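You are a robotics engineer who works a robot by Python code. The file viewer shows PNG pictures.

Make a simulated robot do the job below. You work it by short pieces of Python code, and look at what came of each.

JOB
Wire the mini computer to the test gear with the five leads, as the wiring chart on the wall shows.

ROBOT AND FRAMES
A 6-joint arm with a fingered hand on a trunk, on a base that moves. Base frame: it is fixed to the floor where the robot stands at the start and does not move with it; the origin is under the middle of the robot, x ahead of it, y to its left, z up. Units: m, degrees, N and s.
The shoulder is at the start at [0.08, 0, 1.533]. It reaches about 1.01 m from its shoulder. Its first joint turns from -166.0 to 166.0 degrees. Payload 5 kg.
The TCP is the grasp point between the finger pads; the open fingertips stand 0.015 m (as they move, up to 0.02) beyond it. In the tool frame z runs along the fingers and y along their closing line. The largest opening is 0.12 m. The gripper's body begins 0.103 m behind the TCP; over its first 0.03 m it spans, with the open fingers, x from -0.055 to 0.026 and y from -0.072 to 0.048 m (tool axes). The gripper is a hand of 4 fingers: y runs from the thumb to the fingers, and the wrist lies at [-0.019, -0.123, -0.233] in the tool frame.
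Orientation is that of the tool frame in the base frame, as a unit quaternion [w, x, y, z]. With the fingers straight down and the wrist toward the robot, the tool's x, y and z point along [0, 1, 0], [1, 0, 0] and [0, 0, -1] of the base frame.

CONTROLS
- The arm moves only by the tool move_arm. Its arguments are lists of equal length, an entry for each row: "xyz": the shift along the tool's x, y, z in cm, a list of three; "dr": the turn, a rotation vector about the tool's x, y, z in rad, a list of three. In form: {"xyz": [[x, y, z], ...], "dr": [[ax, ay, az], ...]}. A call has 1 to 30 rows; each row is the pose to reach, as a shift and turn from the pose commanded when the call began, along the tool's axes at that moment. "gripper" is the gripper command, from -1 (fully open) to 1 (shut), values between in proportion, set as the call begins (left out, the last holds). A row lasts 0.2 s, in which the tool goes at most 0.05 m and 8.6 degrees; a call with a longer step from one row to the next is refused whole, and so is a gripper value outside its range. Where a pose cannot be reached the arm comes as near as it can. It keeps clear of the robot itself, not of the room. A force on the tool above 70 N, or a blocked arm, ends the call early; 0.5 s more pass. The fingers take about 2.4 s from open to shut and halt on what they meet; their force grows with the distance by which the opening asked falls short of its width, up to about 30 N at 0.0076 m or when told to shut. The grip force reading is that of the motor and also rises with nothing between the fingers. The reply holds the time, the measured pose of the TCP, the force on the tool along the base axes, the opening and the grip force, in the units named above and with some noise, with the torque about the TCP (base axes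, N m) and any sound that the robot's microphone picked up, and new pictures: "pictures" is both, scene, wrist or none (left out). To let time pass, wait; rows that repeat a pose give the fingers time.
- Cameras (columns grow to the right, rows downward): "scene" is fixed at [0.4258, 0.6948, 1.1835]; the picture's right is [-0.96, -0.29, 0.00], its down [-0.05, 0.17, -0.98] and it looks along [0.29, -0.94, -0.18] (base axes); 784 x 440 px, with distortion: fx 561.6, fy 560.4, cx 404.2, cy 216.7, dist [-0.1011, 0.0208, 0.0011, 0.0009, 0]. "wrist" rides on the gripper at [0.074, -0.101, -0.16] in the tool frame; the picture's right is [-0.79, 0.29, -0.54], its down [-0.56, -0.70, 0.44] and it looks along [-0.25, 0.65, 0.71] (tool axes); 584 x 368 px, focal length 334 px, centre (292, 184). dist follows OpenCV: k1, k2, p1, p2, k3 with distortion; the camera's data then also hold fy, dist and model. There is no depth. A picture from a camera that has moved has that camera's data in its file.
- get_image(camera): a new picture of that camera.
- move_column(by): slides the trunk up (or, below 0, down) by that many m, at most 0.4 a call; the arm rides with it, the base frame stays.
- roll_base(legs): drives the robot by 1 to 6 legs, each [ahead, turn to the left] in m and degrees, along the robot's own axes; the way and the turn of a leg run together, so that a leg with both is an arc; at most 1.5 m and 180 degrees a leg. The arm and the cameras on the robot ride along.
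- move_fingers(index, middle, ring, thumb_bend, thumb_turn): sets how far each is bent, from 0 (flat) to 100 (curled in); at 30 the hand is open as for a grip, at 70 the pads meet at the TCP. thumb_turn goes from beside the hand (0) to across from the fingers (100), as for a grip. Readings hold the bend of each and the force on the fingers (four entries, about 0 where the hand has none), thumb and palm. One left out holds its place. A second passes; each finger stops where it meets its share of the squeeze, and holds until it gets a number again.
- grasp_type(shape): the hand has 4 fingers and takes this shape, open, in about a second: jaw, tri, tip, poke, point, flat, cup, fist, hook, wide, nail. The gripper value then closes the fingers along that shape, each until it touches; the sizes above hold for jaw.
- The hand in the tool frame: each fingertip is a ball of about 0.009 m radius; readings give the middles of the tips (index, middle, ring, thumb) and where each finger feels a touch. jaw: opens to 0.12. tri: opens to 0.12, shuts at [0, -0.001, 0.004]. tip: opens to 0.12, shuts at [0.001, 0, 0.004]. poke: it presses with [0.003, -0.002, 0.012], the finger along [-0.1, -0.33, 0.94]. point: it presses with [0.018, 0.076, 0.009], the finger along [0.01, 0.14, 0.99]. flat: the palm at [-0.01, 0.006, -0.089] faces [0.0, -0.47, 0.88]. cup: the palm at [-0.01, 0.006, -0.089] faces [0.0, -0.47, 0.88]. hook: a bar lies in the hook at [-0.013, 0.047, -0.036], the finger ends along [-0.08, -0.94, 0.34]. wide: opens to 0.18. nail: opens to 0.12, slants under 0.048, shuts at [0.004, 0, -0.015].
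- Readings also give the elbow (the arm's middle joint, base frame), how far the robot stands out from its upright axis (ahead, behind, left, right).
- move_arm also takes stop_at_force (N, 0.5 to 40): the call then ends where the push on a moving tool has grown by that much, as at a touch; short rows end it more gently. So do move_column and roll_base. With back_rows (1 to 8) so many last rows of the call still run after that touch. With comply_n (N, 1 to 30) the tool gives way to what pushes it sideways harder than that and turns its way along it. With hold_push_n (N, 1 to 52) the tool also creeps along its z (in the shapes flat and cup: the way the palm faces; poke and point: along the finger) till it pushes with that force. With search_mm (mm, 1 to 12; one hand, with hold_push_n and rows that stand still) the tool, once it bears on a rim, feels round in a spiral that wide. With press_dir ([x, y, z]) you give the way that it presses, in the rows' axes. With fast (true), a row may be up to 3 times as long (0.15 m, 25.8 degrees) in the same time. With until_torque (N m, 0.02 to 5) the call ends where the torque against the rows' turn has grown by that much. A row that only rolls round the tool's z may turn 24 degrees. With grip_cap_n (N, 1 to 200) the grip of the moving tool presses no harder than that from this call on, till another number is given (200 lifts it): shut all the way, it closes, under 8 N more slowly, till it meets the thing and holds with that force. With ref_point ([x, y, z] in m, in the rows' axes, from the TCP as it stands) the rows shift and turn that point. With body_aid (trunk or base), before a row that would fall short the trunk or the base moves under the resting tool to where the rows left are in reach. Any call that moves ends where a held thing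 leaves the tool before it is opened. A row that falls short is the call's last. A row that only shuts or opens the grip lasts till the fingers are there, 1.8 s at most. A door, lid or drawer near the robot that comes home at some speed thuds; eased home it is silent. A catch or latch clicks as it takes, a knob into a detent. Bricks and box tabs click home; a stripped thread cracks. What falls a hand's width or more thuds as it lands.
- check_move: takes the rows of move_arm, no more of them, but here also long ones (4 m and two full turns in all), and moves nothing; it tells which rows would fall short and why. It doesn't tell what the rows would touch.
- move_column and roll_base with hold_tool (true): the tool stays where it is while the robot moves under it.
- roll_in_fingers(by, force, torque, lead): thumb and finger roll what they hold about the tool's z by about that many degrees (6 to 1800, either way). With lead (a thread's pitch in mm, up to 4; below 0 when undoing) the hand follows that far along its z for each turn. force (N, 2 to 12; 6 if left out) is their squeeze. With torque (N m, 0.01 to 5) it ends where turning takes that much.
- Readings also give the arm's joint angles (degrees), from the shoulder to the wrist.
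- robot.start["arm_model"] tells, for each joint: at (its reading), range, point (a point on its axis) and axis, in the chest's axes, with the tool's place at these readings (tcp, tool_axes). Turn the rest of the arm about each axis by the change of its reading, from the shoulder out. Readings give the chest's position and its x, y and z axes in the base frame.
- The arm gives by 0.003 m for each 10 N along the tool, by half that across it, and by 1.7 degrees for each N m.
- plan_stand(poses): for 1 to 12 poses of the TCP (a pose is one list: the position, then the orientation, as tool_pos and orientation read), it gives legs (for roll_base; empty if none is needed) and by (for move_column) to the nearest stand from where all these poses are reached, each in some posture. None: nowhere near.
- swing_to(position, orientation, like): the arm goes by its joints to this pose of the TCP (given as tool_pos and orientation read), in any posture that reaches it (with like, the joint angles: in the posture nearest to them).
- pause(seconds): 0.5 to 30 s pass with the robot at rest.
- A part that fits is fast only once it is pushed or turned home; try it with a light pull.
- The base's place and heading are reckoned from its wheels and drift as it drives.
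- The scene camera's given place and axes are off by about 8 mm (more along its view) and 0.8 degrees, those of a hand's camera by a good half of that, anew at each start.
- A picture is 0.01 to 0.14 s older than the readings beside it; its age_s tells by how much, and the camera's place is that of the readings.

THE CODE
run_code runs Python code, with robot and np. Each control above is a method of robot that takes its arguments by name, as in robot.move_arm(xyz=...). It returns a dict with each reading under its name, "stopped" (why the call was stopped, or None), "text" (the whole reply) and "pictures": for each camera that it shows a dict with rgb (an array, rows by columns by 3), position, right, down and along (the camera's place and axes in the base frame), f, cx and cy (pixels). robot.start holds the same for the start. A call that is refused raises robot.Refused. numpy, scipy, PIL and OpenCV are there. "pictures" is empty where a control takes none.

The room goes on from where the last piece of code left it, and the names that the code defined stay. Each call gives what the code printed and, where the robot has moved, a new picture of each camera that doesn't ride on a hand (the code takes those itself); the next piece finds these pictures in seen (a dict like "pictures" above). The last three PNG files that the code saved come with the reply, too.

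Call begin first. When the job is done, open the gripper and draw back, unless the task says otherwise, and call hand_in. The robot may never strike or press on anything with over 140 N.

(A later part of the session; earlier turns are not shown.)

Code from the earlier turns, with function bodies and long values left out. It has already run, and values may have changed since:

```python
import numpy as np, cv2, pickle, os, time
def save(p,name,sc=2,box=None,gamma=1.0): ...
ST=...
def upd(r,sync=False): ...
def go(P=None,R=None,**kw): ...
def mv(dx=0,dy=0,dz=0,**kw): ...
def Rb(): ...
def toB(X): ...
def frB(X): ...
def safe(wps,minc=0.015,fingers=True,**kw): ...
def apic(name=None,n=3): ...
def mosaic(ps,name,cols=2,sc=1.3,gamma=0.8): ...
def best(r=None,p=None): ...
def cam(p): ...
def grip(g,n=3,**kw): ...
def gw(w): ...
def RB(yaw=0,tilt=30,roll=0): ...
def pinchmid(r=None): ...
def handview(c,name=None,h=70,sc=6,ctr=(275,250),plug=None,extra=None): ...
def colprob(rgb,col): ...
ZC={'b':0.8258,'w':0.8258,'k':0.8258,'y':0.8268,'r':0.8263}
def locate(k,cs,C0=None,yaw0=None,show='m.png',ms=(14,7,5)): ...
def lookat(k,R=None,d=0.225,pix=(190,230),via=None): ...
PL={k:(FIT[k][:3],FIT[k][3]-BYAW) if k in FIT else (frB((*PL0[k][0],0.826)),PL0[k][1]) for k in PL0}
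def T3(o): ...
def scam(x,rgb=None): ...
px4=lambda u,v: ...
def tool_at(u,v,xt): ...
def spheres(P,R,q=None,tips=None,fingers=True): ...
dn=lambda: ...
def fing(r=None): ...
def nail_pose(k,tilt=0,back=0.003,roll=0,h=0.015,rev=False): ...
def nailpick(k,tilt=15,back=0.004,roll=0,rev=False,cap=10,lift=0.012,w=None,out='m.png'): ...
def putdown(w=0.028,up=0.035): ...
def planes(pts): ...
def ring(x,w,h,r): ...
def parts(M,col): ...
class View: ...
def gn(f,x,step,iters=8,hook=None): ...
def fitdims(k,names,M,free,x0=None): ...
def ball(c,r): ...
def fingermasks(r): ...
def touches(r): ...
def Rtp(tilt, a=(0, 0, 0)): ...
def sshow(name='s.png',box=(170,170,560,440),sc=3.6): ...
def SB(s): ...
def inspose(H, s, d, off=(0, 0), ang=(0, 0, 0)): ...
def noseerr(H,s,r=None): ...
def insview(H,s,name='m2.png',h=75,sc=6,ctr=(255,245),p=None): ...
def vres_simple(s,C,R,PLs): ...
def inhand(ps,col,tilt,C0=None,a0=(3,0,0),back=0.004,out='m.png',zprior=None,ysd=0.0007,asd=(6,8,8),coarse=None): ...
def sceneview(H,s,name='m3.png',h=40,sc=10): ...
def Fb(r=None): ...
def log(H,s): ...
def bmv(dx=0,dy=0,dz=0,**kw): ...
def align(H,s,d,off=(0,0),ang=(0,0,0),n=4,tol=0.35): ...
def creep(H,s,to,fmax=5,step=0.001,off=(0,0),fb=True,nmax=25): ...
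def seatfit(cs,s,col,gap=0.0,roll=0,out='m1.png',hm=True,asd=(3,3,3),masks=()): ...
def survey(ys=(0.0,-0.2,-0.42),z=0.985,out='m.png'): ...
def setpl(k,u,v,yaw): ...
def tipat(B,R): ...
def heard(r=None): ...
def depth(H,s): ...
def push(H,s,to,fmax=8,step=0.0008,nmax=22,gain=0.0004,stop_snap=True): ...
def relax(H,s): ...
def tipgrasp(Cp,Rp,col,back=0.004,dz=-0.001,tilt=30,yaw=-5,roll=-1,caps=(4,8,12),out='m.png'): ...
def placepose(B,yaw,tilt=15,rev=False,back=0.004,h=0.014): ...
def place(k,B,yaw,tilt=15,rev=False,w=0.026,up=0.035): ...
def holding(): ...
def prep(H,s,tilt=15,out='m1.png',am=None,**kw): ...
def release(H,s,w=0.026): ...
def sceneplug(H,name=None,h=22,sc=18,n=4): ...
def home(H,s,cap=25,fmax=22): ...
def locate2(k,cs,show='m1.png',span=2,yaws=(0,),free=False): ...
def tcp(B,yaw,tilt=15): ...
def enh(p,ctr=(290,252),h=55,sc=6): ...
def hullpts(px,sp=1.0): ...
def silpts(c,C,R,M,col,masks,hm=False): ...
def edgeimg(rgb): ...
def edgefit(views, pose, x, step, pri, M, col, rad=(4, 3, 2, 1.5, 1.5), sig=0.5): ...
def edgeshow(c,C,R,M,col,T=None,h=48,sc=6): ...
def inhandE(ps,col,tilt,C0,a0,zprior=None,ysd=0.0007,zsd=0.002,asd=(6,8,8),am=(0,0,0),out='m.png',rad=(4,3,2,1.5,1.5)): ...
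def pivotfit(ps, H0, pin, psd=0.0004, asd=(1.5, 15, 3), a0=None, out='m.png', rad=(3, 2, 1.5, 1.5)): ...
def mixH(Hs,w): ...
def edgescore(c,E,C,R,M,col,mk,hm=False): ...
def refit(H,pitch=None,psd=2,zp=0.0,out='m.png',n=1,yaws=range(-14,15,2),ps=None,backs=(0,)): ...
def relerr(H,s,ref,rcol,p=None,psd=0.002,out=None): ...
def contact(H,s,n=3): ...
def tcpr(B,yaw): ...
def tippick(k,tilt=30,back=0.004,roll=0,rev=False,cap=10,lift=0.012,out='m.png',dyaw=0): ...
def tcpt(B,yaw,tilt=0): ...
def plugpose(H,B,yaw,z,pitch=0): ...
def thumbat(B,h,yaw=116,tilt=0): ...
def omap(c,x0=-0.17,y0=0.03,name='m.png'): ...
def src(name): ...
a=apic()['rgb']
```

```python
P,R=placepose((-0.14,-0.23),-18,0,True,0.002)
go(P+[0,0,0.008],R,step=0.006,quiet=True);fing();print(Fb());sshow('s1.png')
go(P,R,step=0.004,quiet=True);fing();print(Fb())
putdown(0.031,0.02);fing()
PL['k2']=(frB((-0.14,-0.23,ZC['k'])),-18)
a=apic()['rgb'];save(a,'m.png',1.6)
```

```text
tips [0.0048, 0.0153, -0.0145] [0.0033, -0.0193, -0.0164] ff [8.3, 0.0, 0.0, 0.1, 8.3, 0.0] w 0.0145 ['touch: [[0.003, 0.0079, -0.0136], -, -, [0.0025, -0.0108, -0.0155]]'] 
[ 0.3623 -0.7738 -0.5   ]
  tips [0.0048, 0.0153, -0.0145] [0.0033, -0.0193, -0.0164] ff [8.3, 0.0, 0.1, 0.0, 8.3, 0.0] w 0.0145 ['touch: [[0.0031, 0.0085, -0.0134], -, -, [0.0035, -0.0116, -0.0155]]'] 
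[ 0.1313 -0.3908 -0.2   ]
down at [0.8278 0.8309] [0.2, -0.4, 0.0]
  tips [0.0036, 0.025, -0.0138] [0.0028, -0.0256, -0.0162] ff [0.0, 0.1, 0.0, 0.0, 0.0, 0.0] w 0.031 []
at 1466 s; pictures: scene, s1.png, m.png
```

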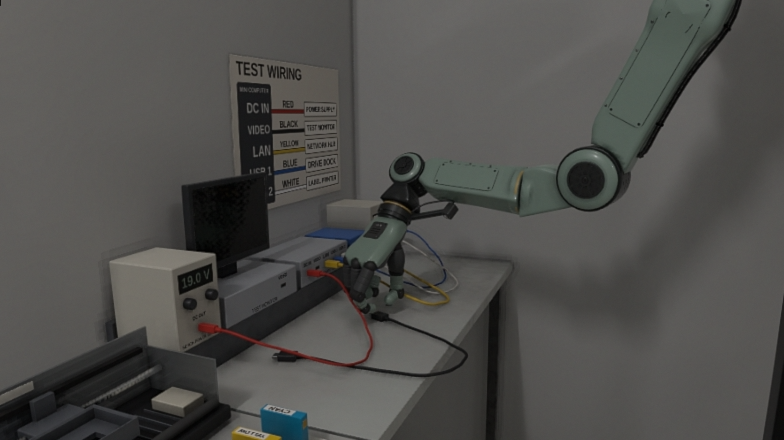

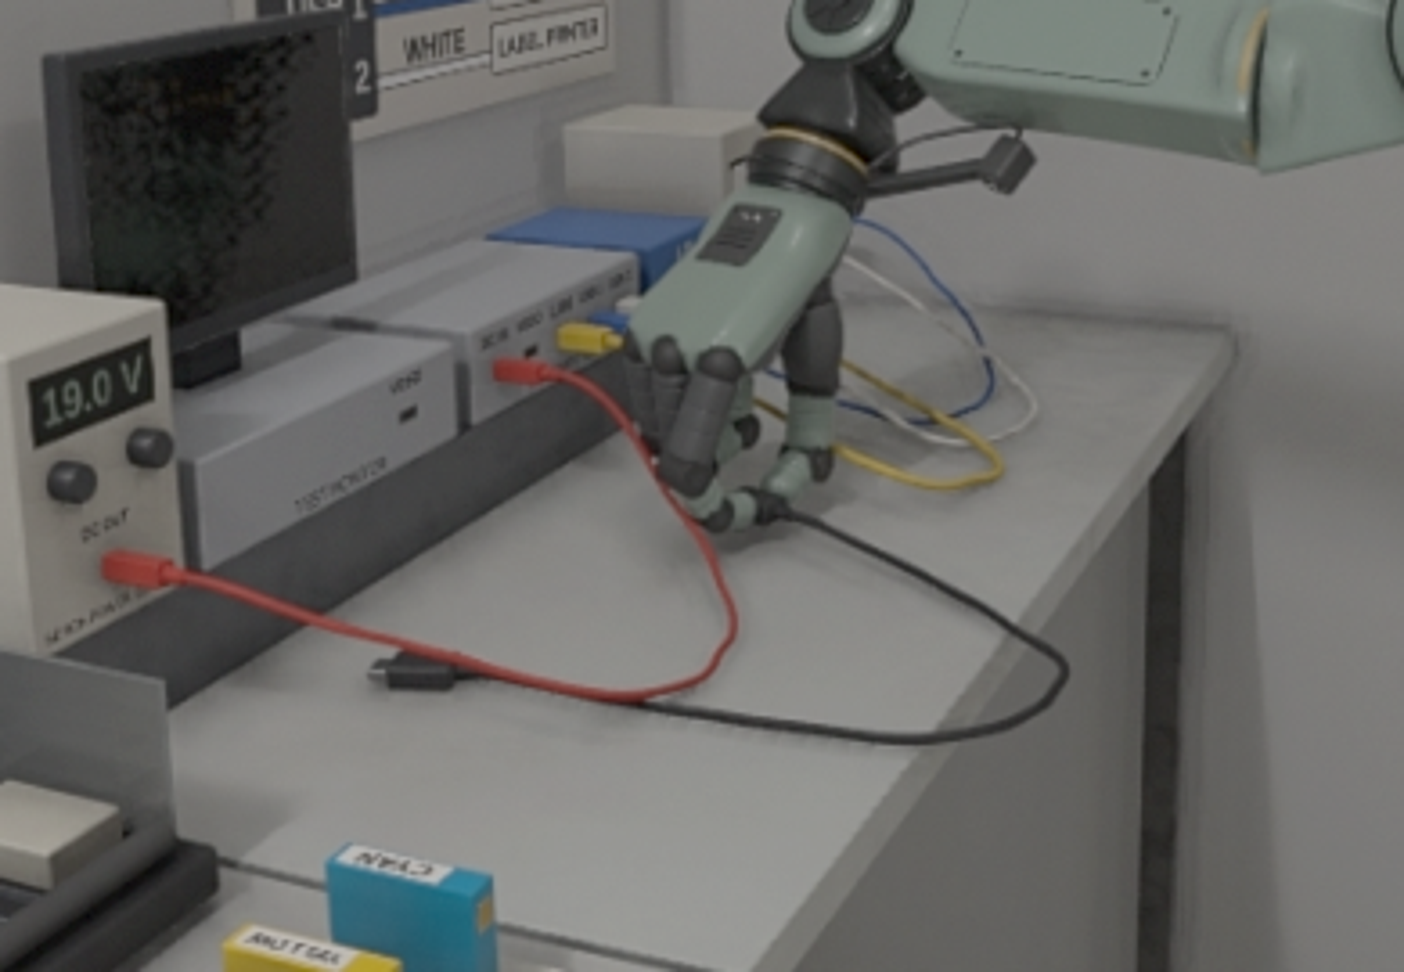

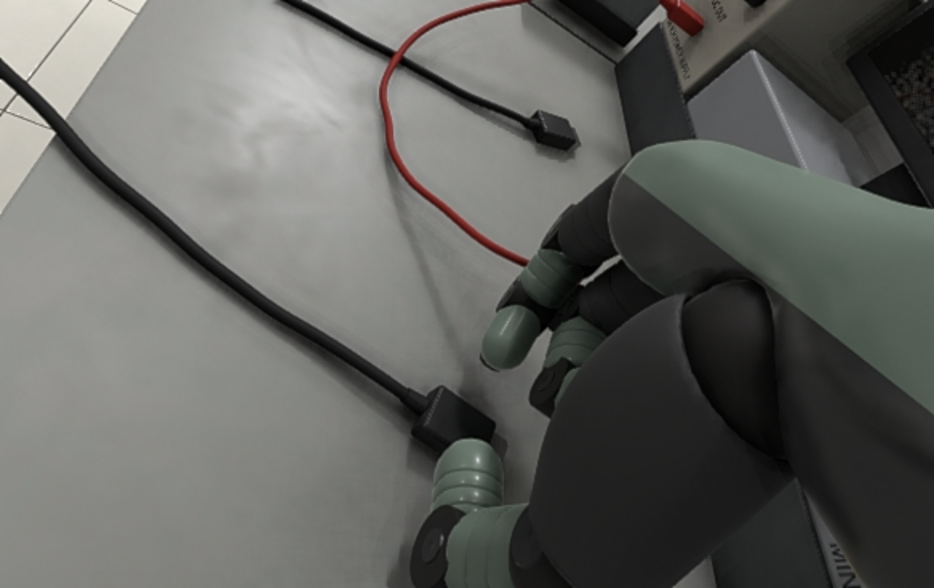

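```python
mv(dz=0.09,step=0.015,quiet=True)
P,R=nail_pose('k2',18,0.004,0,0.014)
Ph=P+Rb()@[-0.03,-0.02,0.075]
safe([(frB((-0.20,-0.23,0.96)),RB(110,5)),(frB((-0.21,-0.23,0.96)),RB(50,12)),(frB((-0.19,-0.24,0.95)),RB(0,18)),(Ph,R)],hold=2,quiet=True,minc=0.02)
c=cam(apic());print(toB(ST.P))
locate2('k2',[c],yaws=(-14,-7,0,7),span=3);save(c['rgb'],'m.png',1.6)
```

```text
sim: clear (0.0789, 'idx', 'table') margin 5.4 err 0.0 q [ -16.   13.    0.   92.  -42. -110.  119.]
[-0.1727 -0.2502  0.8937]
k2 [-0.1402 -0.2288  0.8262] -19.9 [] res 3.09
at 1475 s; pictures: scene, m1.png, m.png
```

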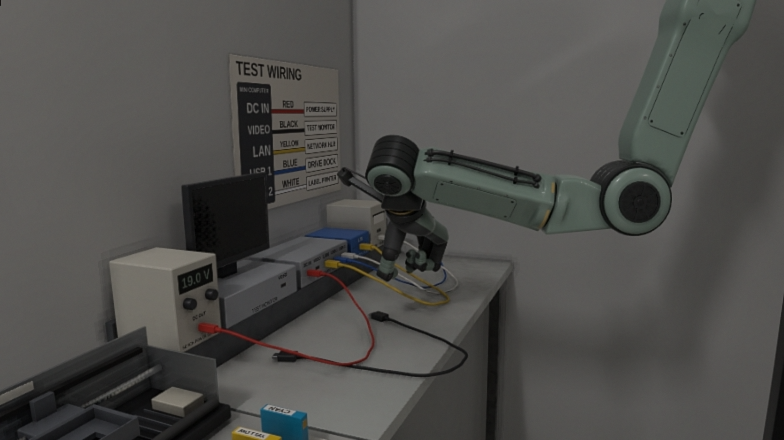

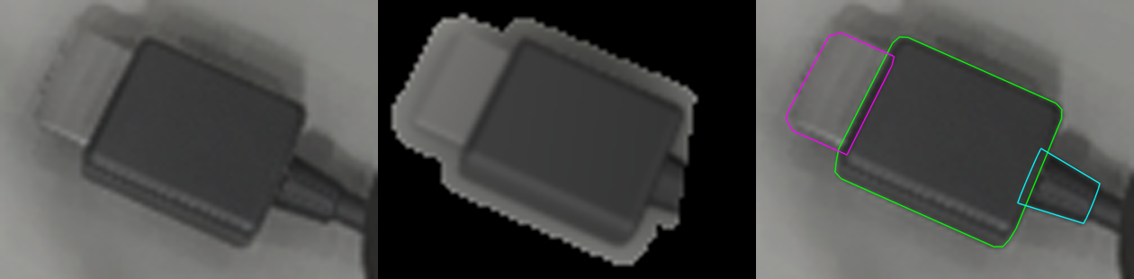

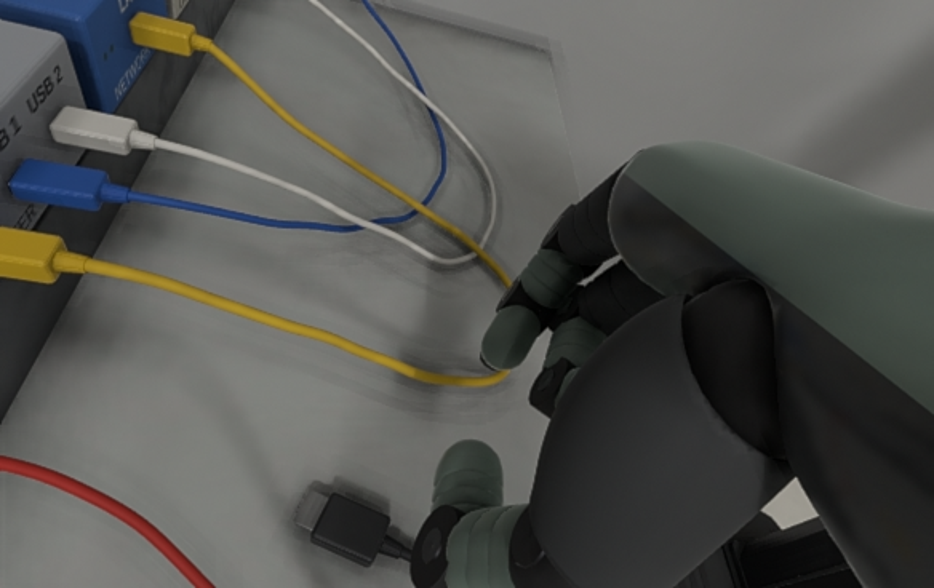

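```python
nailpick('k2',18,0.004,cap=10)
t=np.array(ST.last['fingertips']);mid=(t[0]+t[3])/2
H0=inhand([ST.pics['held']],'k',18,mid+Rtp(18)@[0.005,0.001,-0.0025],(3,0,0),asd=(4,3,3),am=(3,0,0),coarse=True,out='m1.png')
H1=inhandE([ST.pics['held']],'k',18,H0['C'],H0['a'],am=(3,0,0),asd=(4,3,3),out='m2.png')
```

```text
sim: clear (0.0239, 'idx', 'table') margin 8.8 err 0.0 q [ -18.   18.    0.   74.  -40. -103.  130.]
  tips [0.002, 0.0238, -0.0154] [0.0034, -0.0253, -0.0169] ff [1.2, 0.1, 0.1, 0.1, 2.2, 0.0] w 0.0309 ['touch: [[-0.002, 0.0181, -0.0072], -, -, [-0.003, -0.0266, -0.0071]]'] 
  z [0.8283 0.83  ]
  tips [0.0053, 0.0153, -0.0146] [0.0026, -0.0196, -0.017] ff [4.4, 0.1, 0.0, 0.1, 7.4, 0.1] w 0.0158 ['touch: [[0.0048, 0.0086, -0.014], -, -, [0.0021, -0.0115, -0.0124]]'] 
  z [0.828  0.8293]
  tips [0.0033, 0.0148, -0.014] [0.0026, -0.0196, -0.017] ff [3.6, 0.0, 0.0, 0.1, 3.7, 0.1] w 0.0151 ['touch: [[0.0043, 0.0091, -0.0135], -, -, [0.0028, -0.0111, -0.0172]]'] 
  tips [0.0061, 0.0158, -0.0145] [0.0026, -0.0196, -0.017] ff [4.3, 0.0, 0.0, 0.1, 4.4, 0.0] w 0.0152 ['touch: [[0.0042, 0.0082, -0.0139], -, -, [0.0023, -0.0108, -0.017]]'] 
inhand C [  5.3  -2.  -11.3] ypr [2.2 2.  0.3] sd [0.1 0.1 0.2 0.3 0.6 0.7] nose [27.4 -2.9 -4.9] pinch in plug [-2.2 -0.2  4.1] res 3.81
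edge C [  5.   -1.5 -10.3] ypr [ 2.2  3.  -0.2] sd [0.3 0.4 0.6 1.  1.7 2.4] nose [27.2 -2.4 -4.3] pinch in plug [-2.   0.3  5.1] res 0.253
at 1484 s; pictures: scene, m.png, m1.png, m2.png
```

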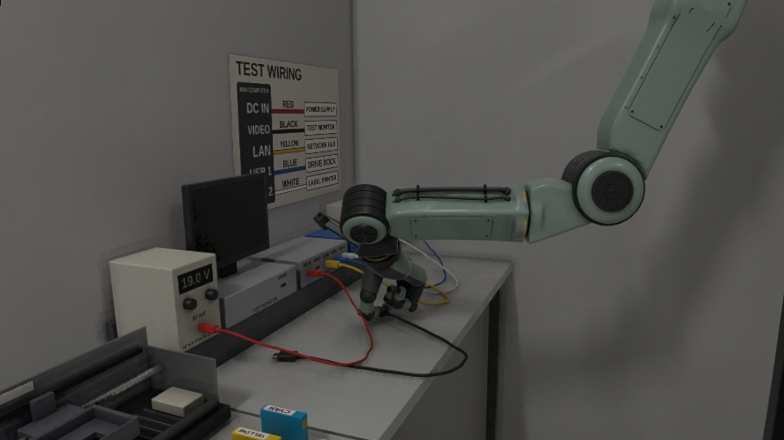

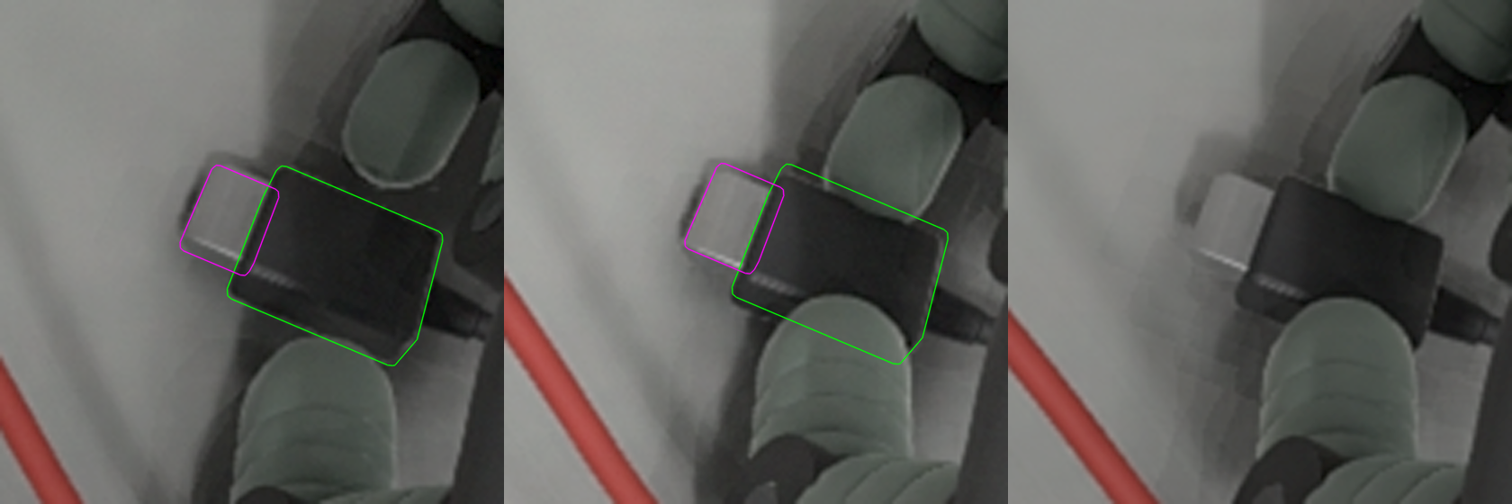

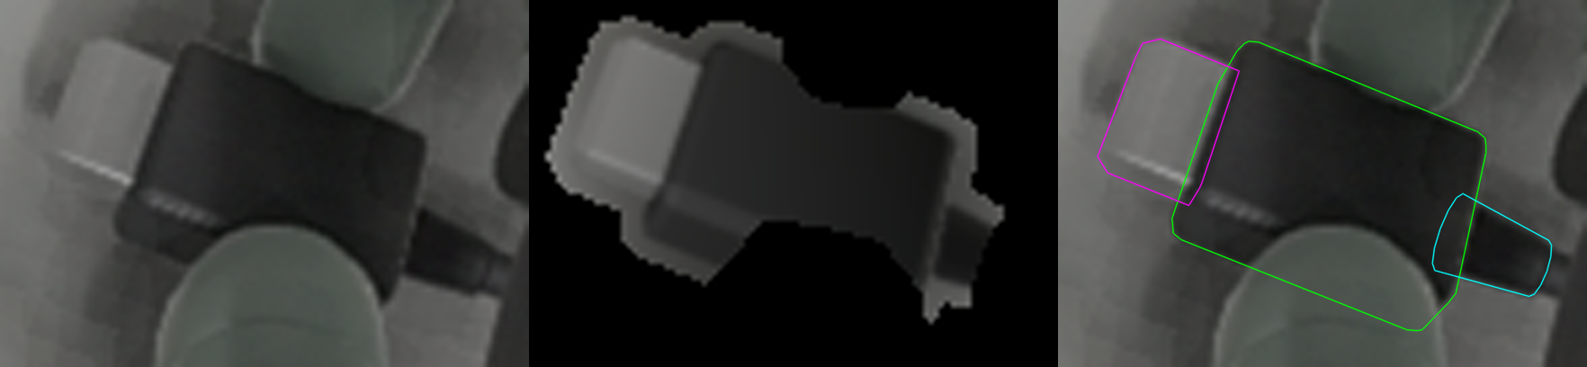

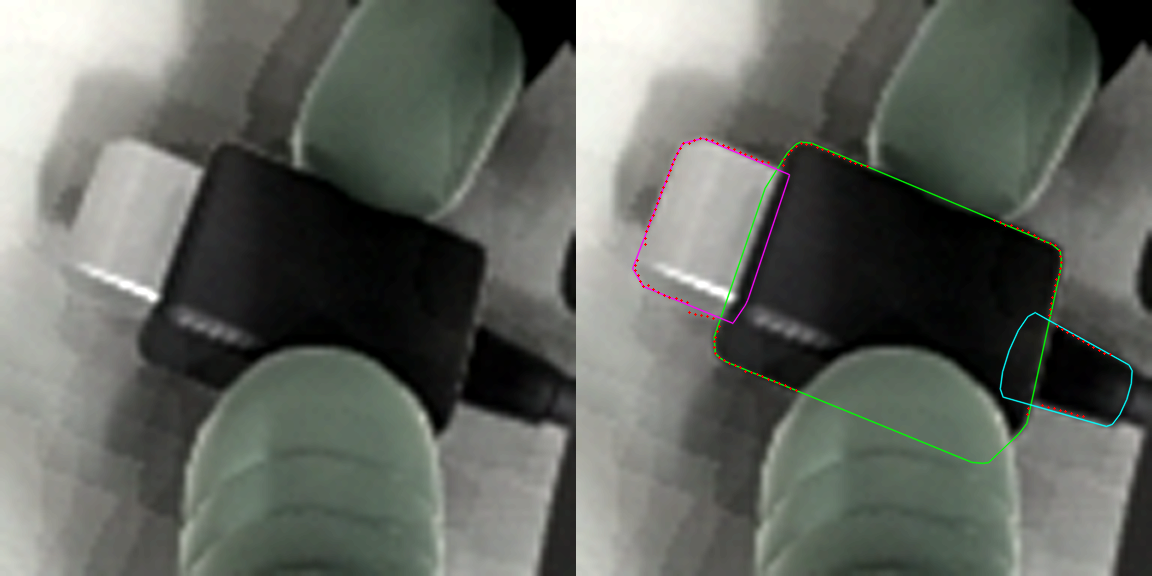

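```python
H=mixH([H0,H1],[2,1]);s='mon'
safe([tcp((-0.15,-0.235,0.87),-18,18),tcp((-0.14,-0.23,0.925),-12,18),tcp((-0.10,-0.15,0.925),-3,18),inspose(H,s,-0.035,(0,0.012)),inspose(H,s,-0.014)],quiet=True,minc=0.004,step=0.014,dstep=5,hold=2);fing();log(H,s)
p=apic('held')
H2=inhandE([p],'k',18,H['C'],H['a'],am=H['a'],asd=(4,3,3),zprior=0.0032,zsd=0.001,out='m1.png')
H3=inhand([p],'k',18,H2['C'],H2['a'],asd=(4,3,3),am=H['a'],zprior=0.0032,out=None)
insview(H2,s,p=p);sceneplug(H2,'s.png');
```

```text
sim: clear (0.0274, 'dip', 'monb') margin 8.0 err 0.0 q [-22.  33.   0.  58. -40. -95. 119.]
  tips [0.0041, 0.015, -0.0141] [0.0026, -0.0196, -0.017] ff [5.2, 0.1, 0.0, 0.0, 5.2, 0.0] w 0.0139 ['touch: [[0.0046, 0.0079, -0.0131], -, -, [0.0036, -0.0112, -0.0159]]'] 
nose [-15.1  -0.8  -0.6] ang [-0.   0.1  0.3] F [ 0.1  0.  -0.6] ff 5.2 5.2 tips [  4.1  15.  -14.1   2.6 -19.6 -17. ]  
edge C [  5.1  -2.2 -10.3] ypr [2.3 5.3 1.9] sd [0.3 0.4 0.6 0.9 1.5 2.1] nose [27.5 -3.1 -5.3] pinch in plug [-2.8  0.2  4.7] res 0.251
inhand C [  5.1  -2.2 -10.4] ypr [1.7 3.3 0.2] sd [0.1 0.1 0.2 0.2 0.4 0.5] nose [27.3 -2.9 -4.6] pinch in plug [-3.   0.   4.5] res 3.44
at 1489 s; pictures: scene, m1.png, m2.png, s.png
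```

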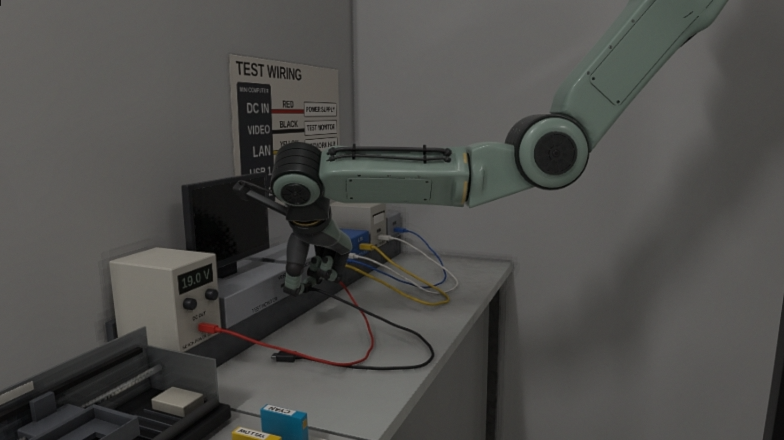

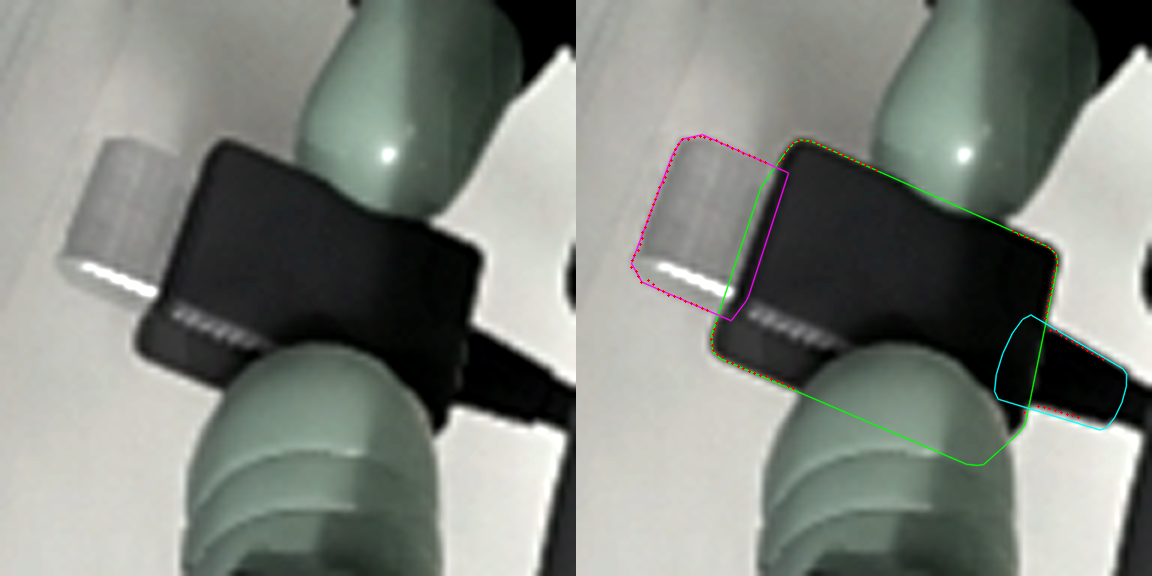

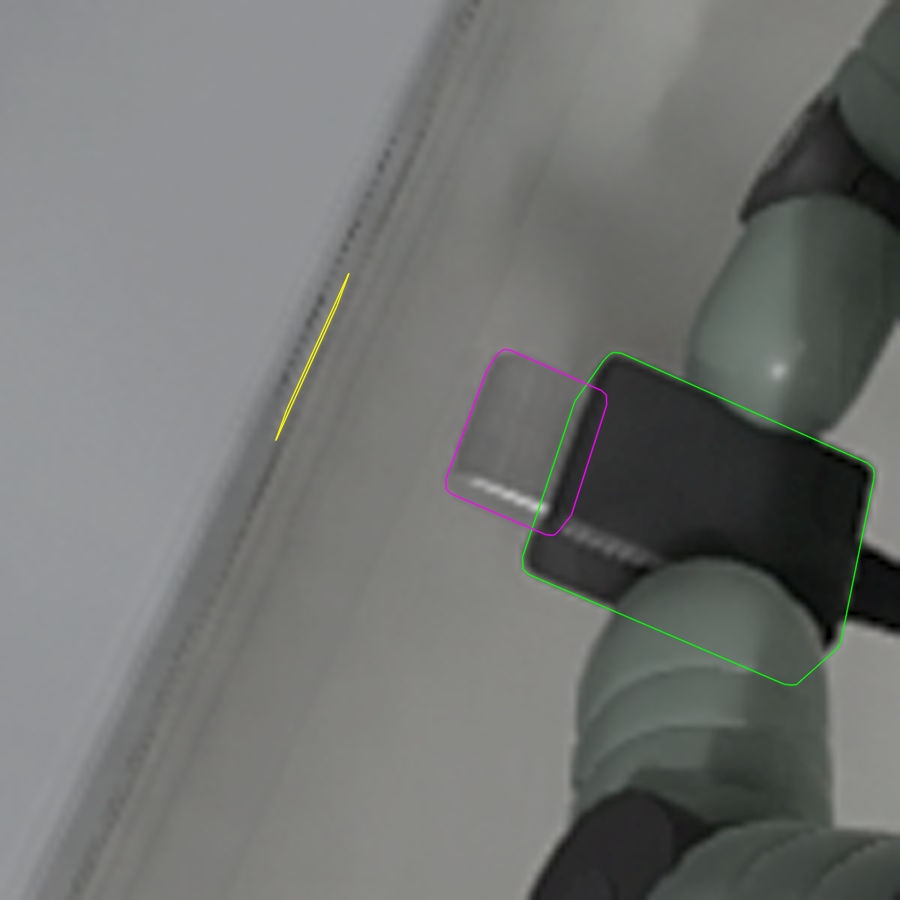

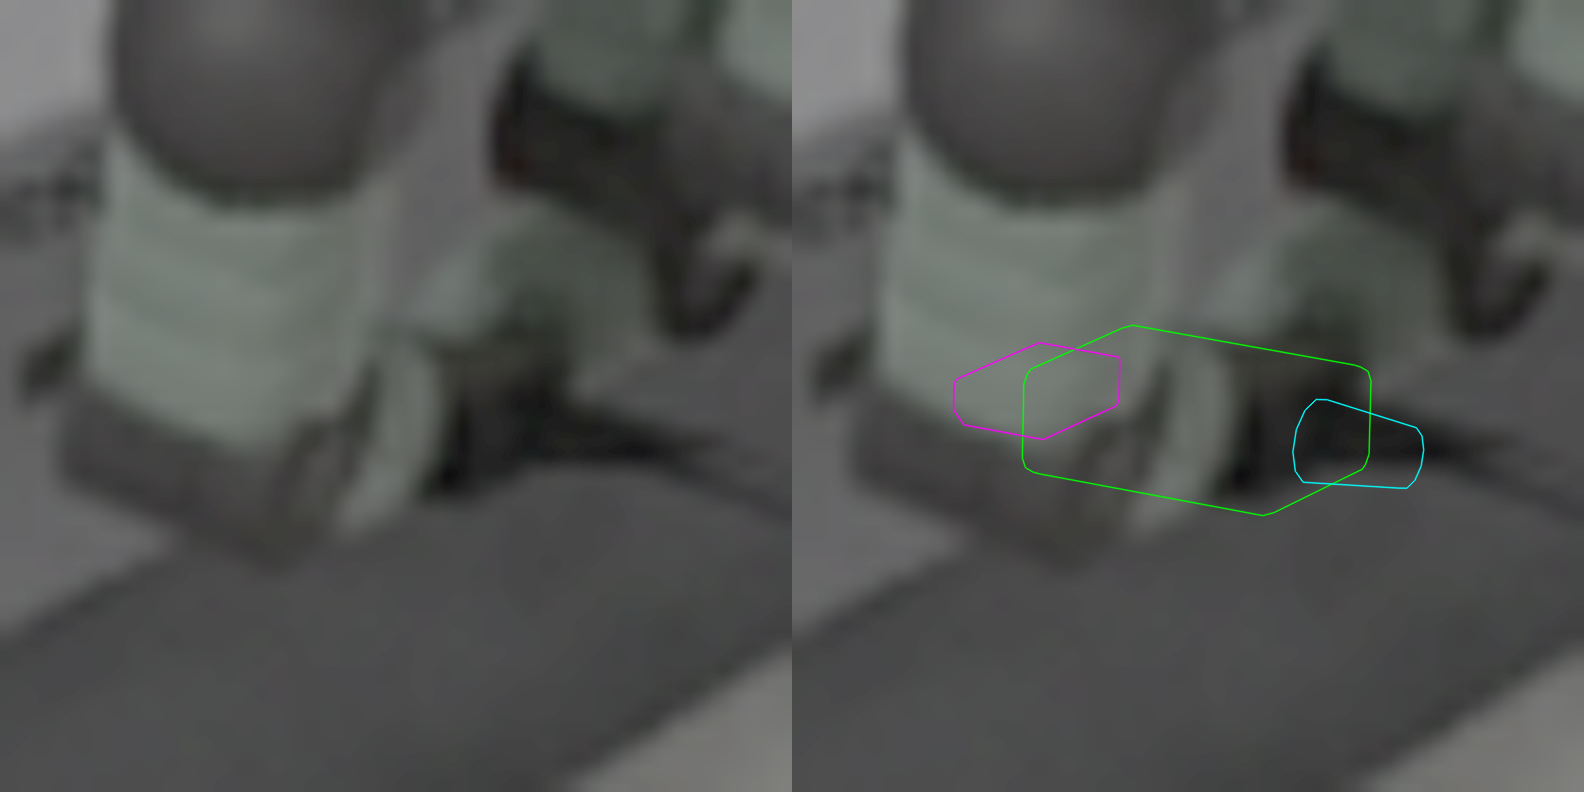

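```python
H=mixH([H2,H3,H0],[1,1.5,0.7]);OFF=(0.0007,0.0007)
align(H,s,-0.003,off=OFF);creep(H,s,0.006,fmax=1.8,off=OFF)
p=apic('held');save(enh(p,(265,248),60,7),'m.png',1);contact(H,s)
```

```text
nose [-3.5  0.7  0.8] ang [-0.2 -0.1  0.2] F [-0.6 -0.5 -0.4] ff 5.1 5.1 tips [  4.1  15.  -14.1   2.6 -19.6 -17. ]  
nose [-2.5  0.1  1.1] ang [-0.2 -0.2  0.2] F [-0.2  0.  -0.5] ff 5.3 5.2 tips [  4.1  15.  -14.1   2.6 -19.6 -17. ]  
nose [-1.3  0.5  0.3] ang [-0.2 -0.2  0.2] F [-0.2 -0.3 -0.1] ff 5.2 5.1 tips [  4.1  15.  -14.1   2.6 -19.6 -17. ]  
nose [-0.2  0.7  0.5] ang [-0.2 -0.2  0.2] F [ 0.1  0.1 -0.2] ff 5.3 5.0 tips [  4.1  15.  -14.1   2.6 -19.6 -17. ]  
nose [ 0.6 -0.   0.8] ang [-0.2 -0.2  0.2] F [ 0.   0.3 -0.3] ff 5.2 5.1 tips [  4.1  15.  -14.1   2.6 -19.6 -17. ]  
nose [0.9 0.1 1.1] ang [-0.2 -0.2  0.2] F [-0.1 -0.2 -0.3] ff 5.1 5.1 tips [  4.1  15.  -14.1   2.  -20.5 -17.7]  
nose [ 1.7 -0.4  0.2] ang [-0.2 -0.2  0.2] F [-1.8 -0.   0.1] ff 5.0 5.4 tips [  4.1  15.  -14.1   2.4 -20.  -16.5]  
nose [3.3 0.1 1.3] ang [-0.2 -0.2  0.2] F [-2.8  0.3 -0.2] ff 9.3 9.1 tips [  4.1  15.  -14.1   2.4 -20.  -16.5]  
F [-2.5 -0.3 -0.1] T at nose [0.005 0.019 0.014] contact y,z mm [ 5.7 -7.5]
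at 1500 s; pictures: scene, m.png
```

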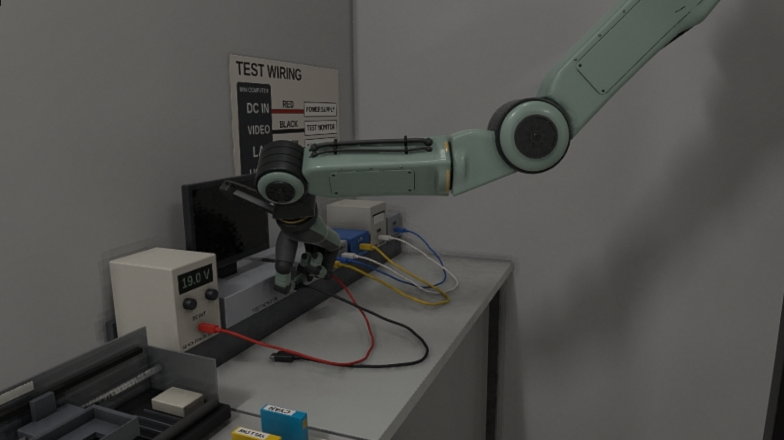

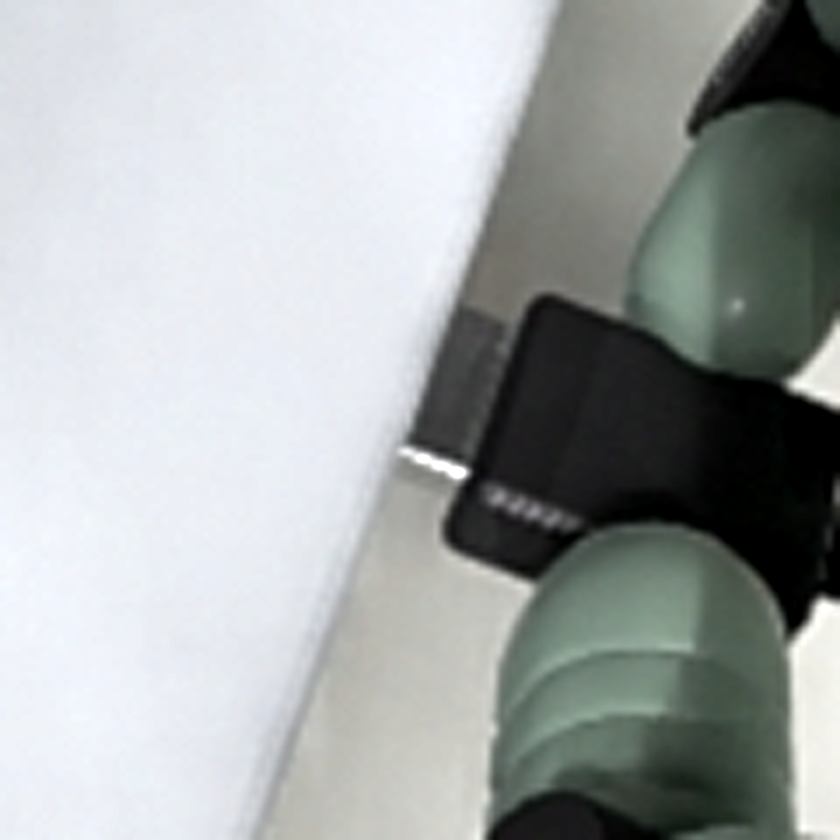

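```python
def wrench(n=6):
    T=[];F=[]
    for i in range(n):
        r=go(hold=0,quiet=True) if False else robot.move_arm(xyz=[[0,0,0]],dr=[[0,0,0]])
        upd(r);T.append(r['wrist_torque']);F.append(r['force'])
    return np.array(F)@Rb(),np.array(T)@Rb()
def cpoint(H,W,W0):
    F=W[0].mean(0)-W0[0].mean(0);T=W[1].mean(0)-W0[1].mean(0);P,R=best();rn=(R@H['nose'])@Rb();T=T-np.cross(rn,F)
    print('dF',F.round(2),'T',T.round(4),'contact y,z mm',(np.array([-T[2]/F[0],T[1]/F[0]])*1000).round(1),'sdF',W[0].std(0).round(2),'sdT',W[1].std(0).round(4))
push(H,s,0.008,fmax=4.0,nmax=4)
W=wrench(10);p1=apic('held')
bmv(-0.006,0,0,step=0.002,hold=3);log(H,s)
W0=wrench(10);cpoint(H,W,W0)
p=apic('held')
mosaic([enh(p1,(265,248),60,6),enh(p,(265,248),60,6)],'m.png',2,1,1)
```

```text
d 2.9 nose [3.5 0.1 0.7] ang [-0.2 -0.2  0.1] F [-3.3 -0.4  0. ] ff 9.5 9.2 tips [  4.1  15.  -14.1   2.8 -19.5 -17. ]  
d 3.9 nose [ 4.7 -0.4  1. ] ang [-0.3 -0.1  0.1] F [-4.5 -0.4  0.1] ff 9.8 9.4 tips [  4.1  15.  -14.1   2.3 -18.  -17.1]  
nose [0.4 0.2 1.7] ang [-0.3 -0.2  0.2] F [-0.1 -0.1  0. ] ff 4.8 4.8 tips [  4.1  15.  -14.1   3.7 -19.5 -15.2]  
dF [-4.72 -0.41  0.44] T [-0.0056  0.026  -0.0163] contact y,z mm [-3.5 -5.5] sdF [0.54 0.54 0.4 ] sdT [0.0237 0.0139 0.012 ]
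at 1509 s; pictures: scene, m.png
```

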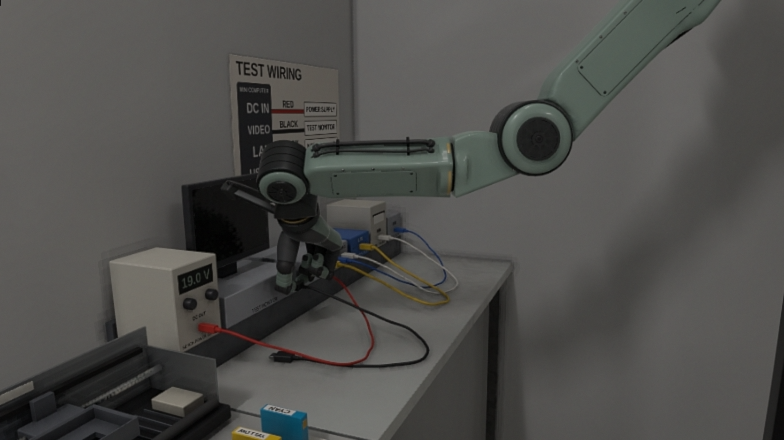

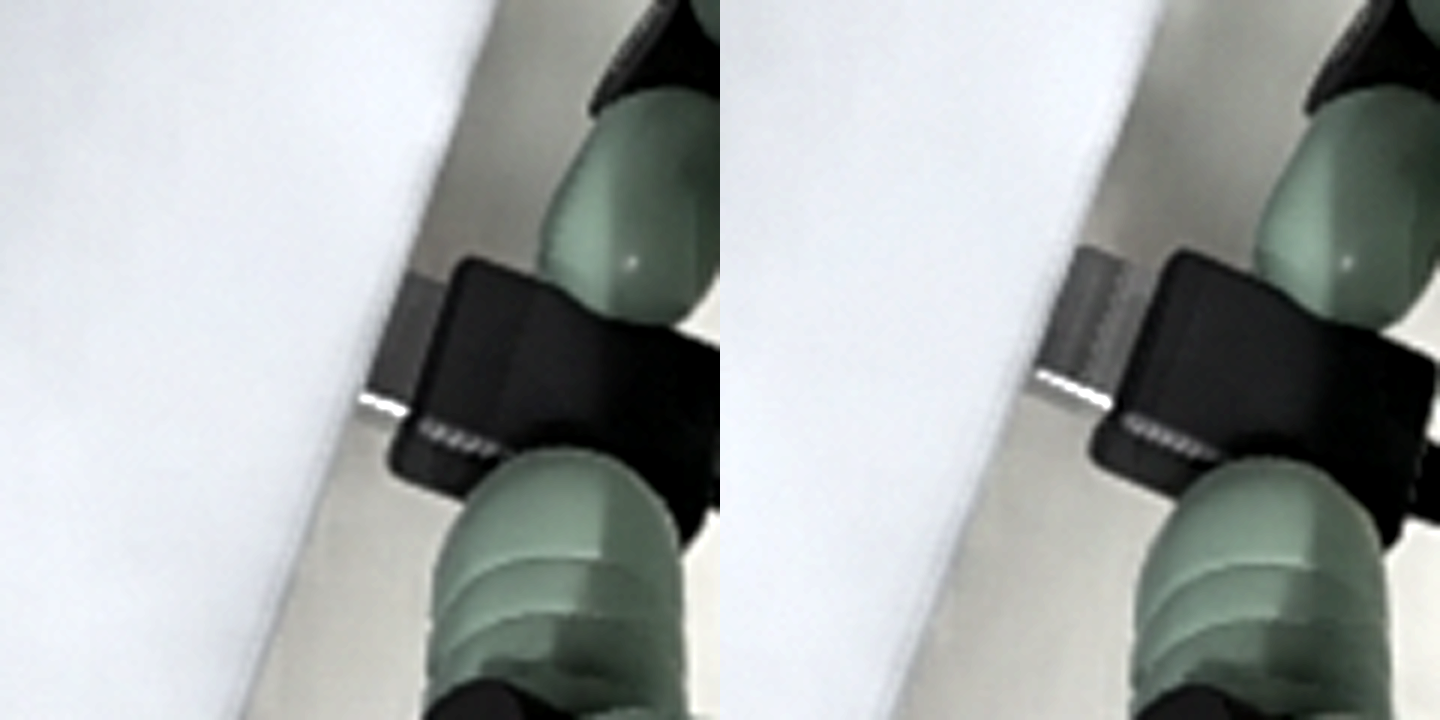

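```python
mosaic([insview(H,s,None,h=55,sc=7,ctr=(262,245),p=p1),insview(H,s,None,h=55,sc=7,ctr=(262,245),p=p)],'m.png',2,1,1)
print(toB(cam(p1)['position']) if 'position' in cam(p1) else cam(p1).keys(), toB(cam(p)['position']))
```

```text
[ 0.0178 -0.0466  1.0531] [ 0.0134 -0.0463  1.0536]
at 1509 s; pictures: m.png
```

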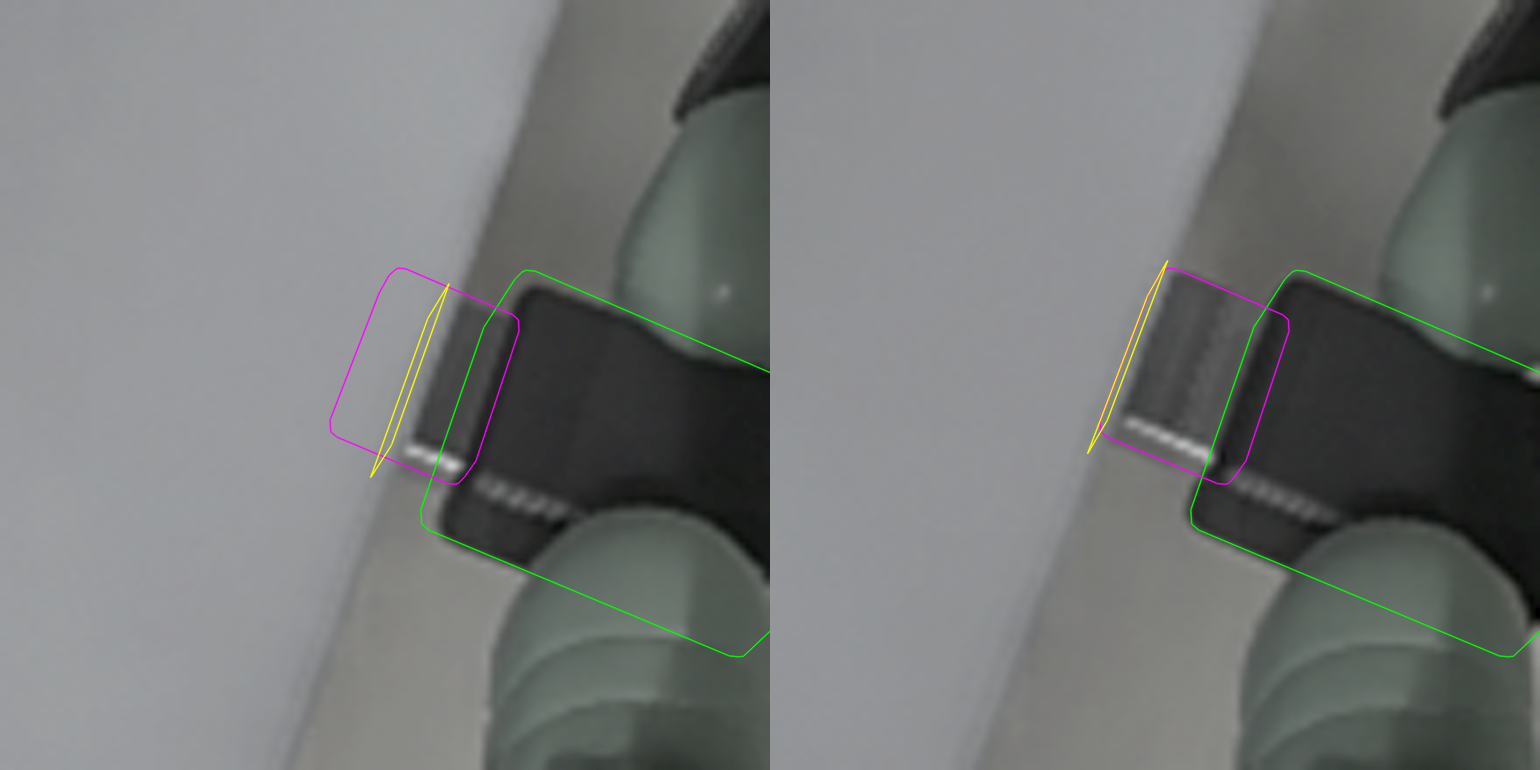

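```python
align(H,s,0.0,off=(0.0007,0.0012),n=2)
creep(H,s,0.006,fmax=1.8,off=(0.0007,0.0012))
push(H,s,0.010,fmax=4.5)
p1=apic('held')
grip(1,3,grip_cap_n=13)
push(H,s,0.011,fmax=6.8)
p=apic('held')
mosaic([insview(H,s,None,h=55,sc=7,ctr=(262,245),p=p1),insview(H,s,None,h=55,sc=7,ctr=(262,245),p=p)],'m.png',2,1,1)
```

```text
nose [-1.2 -0.4  1.6] ang [-0.3 -0.3  0.2] F [ 0.  -0.1 -0.1] ff 4.7 4.6 tips [  5.5  15.  -14.7   3.3 -20.7 -16.3]  
nose [1.4 0.4 1.5] ang [-0.2 -0.2  0.2] F [-0.1 -0.3 -0.1] ff 4.6 4.7 tips [  5.5  15.  -14.7   3.3 -20.7 -16.3]  
nose [1.1 0.2 1.4] ang [-0.3 -0.2  0.2] F [-0.4  0.1 -0.6] ff 4.6 4.6 tips [  5.5  15.  -14.7   3.3 -20.7 -16.3]  
nose [1.9 0.5 1.7] ang [-0.3 -0.2  0.2] F [-0.4 -0.2 -0.3] ff 4.7 4.5 tips [  5.5  15.  -14.7   3.3 -20.7 -16.3]  
nose [2.7 0.9 1.1] ang [-0.3 -0.3  0.1] F [-1.9 -0.8 -0.5] ff 8.6 7.2 tips [  5.3  14.7 -15.1   1.8 -19.7 -17. ]  
d 2.9 nose [3.4 1.1 1.6] ang [-0.3 -0.2  0.2] F [-3.1 -1.8 -0.2] ff 9.7 8.1 tips [  5.3  14.7 -15.1   1.8 -19.7 -17. ]  
d 3.4 nose [4.  0.4 1.7] ang [-0.2 -0.2  0.2] F [-3.6 -0.8 -0.4] ff 9.6 8.6 tips [  5.3  14.7 -15.1   1.8 -19.7 -17. ]  
d 4.3 nose [5.  0.7 2.1] ang [-0.3 -0.1  0.2] F [-4.  -1.8  0.2] ff 10.2 8.7 tips [  5.3  14.7 -15.1   1.8 -19.7 -17. ]  
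d 3.9 nose [4.6 0.5 1.7] ang [-0.2 -0.2  0.2] F [-4.2 -0.2  0. ] ff 9.5 9.1 tips [  5.3  14.7 -15.1   1.8 -19.7 -17. ]  
d 3.9 nose [4.6 0.5 1.7] ang [-0.2 -0.2  0.2] F [-4.1 -0.5  0.4] ff 9.4 9.2 tips [  5.3  14.7 -15.1   1.8 -19.7 -17. ]  
d 4.7 nose [5.6 1.1 1.5] ang [-0.2 -0.2  0.2] F [-5.4 -0.4  0.7] ff 9.7 9.2 tips [  5.3  14.7 -15.1   1.8 -19.7 -17. ]  
d 3.9 nose [ 5.  -0.3  1.1] ang [-0.3 -0.2  0.1] F [-6.6 -0.3  0.4] ff 11.0 10.4 tips [  5.3  14.7 -15.1   2.6 -19.3 -17.9]  
d 4.7 nose [ 6.1 -0.5  1.1] ang [-0.3 -0.2  0.1] F [-8.5 -0.4  1.3] ff 11.2 10.6 tips [  5.3  14.7 -15.1   1.4 -19.9 -17.3]
at 1523 s; pictures: scene, m.png
```

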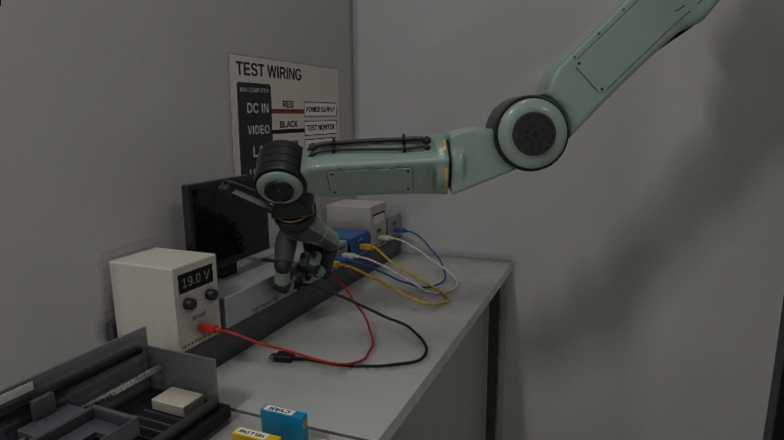

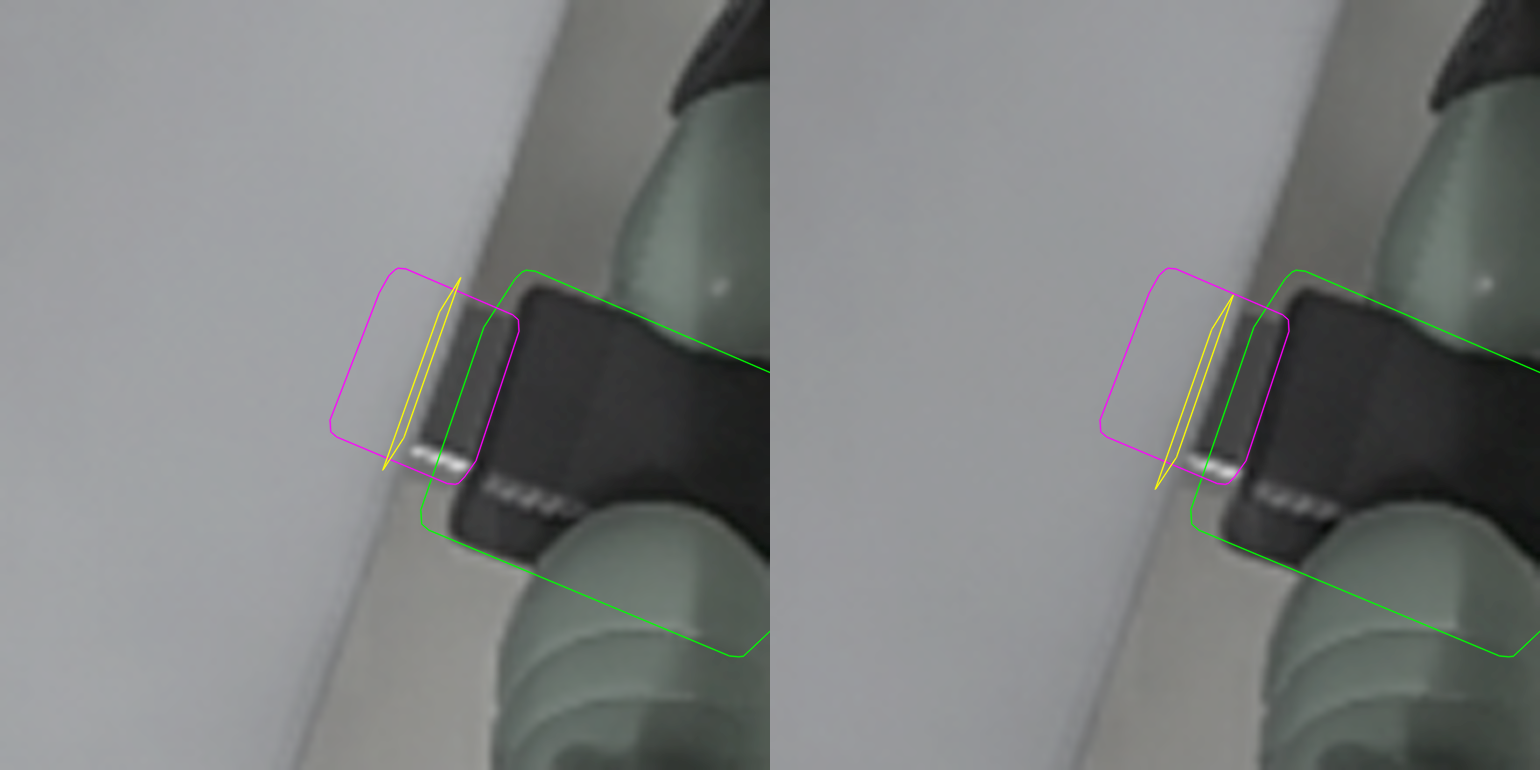

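```python
W=wrench(8);cpoint(H,W,W0)
t=np.array(ST.last['fingertips']);mid=(t[0]+t[3])/2
Hh=dict(H);Hh['C']=H['C']+H['R']@[-0.002,0,0]
Hp=inhandE([p],'k',18,Hh['C'],H['a'],am=H['a'],asd=(4,8,3),zprior=0.0045,zsd=0.0007,out='m1.png')
print(noseerr(Hp,s));sceneplug(Hp,'s.png');fing()
```

```text
dF [-8.71 -0.76  0.87] T [-0.0165  0.0111  0.0252] contact y,z mm [ 2.9 -1.3] sdF [0.6  0.58 0.58] sdT [0.0246 0.0248 0.0206]
edge C [  3.7  -1.8 -11.1] ypr [5.3 0.1 2.3] sd [0.3 0.3 0.5 1.1 2.  2.2] nose [25.5 -3.9 -4. ] pinch in plug [-1.8  1.   4.8] res 0.251
(array([ 4.5099,  0.5272, -0.19  ]), array([ 2.9645, -3.688 ,  1.7748]))
  tips [0.0048, 0.0157, -0.0149] [0.0028, -0.0199, -0.0168] ff [11.7, 0.0, 0.0, 0.0, 11.3, 0.0] w 0.014 ['touch: [[0.0029, 0.0081, -0.0119], -, -, [0.002, -0.0111, -0.0153]]']
at 1525 s; pictures: scene, m1.png, s.png
```

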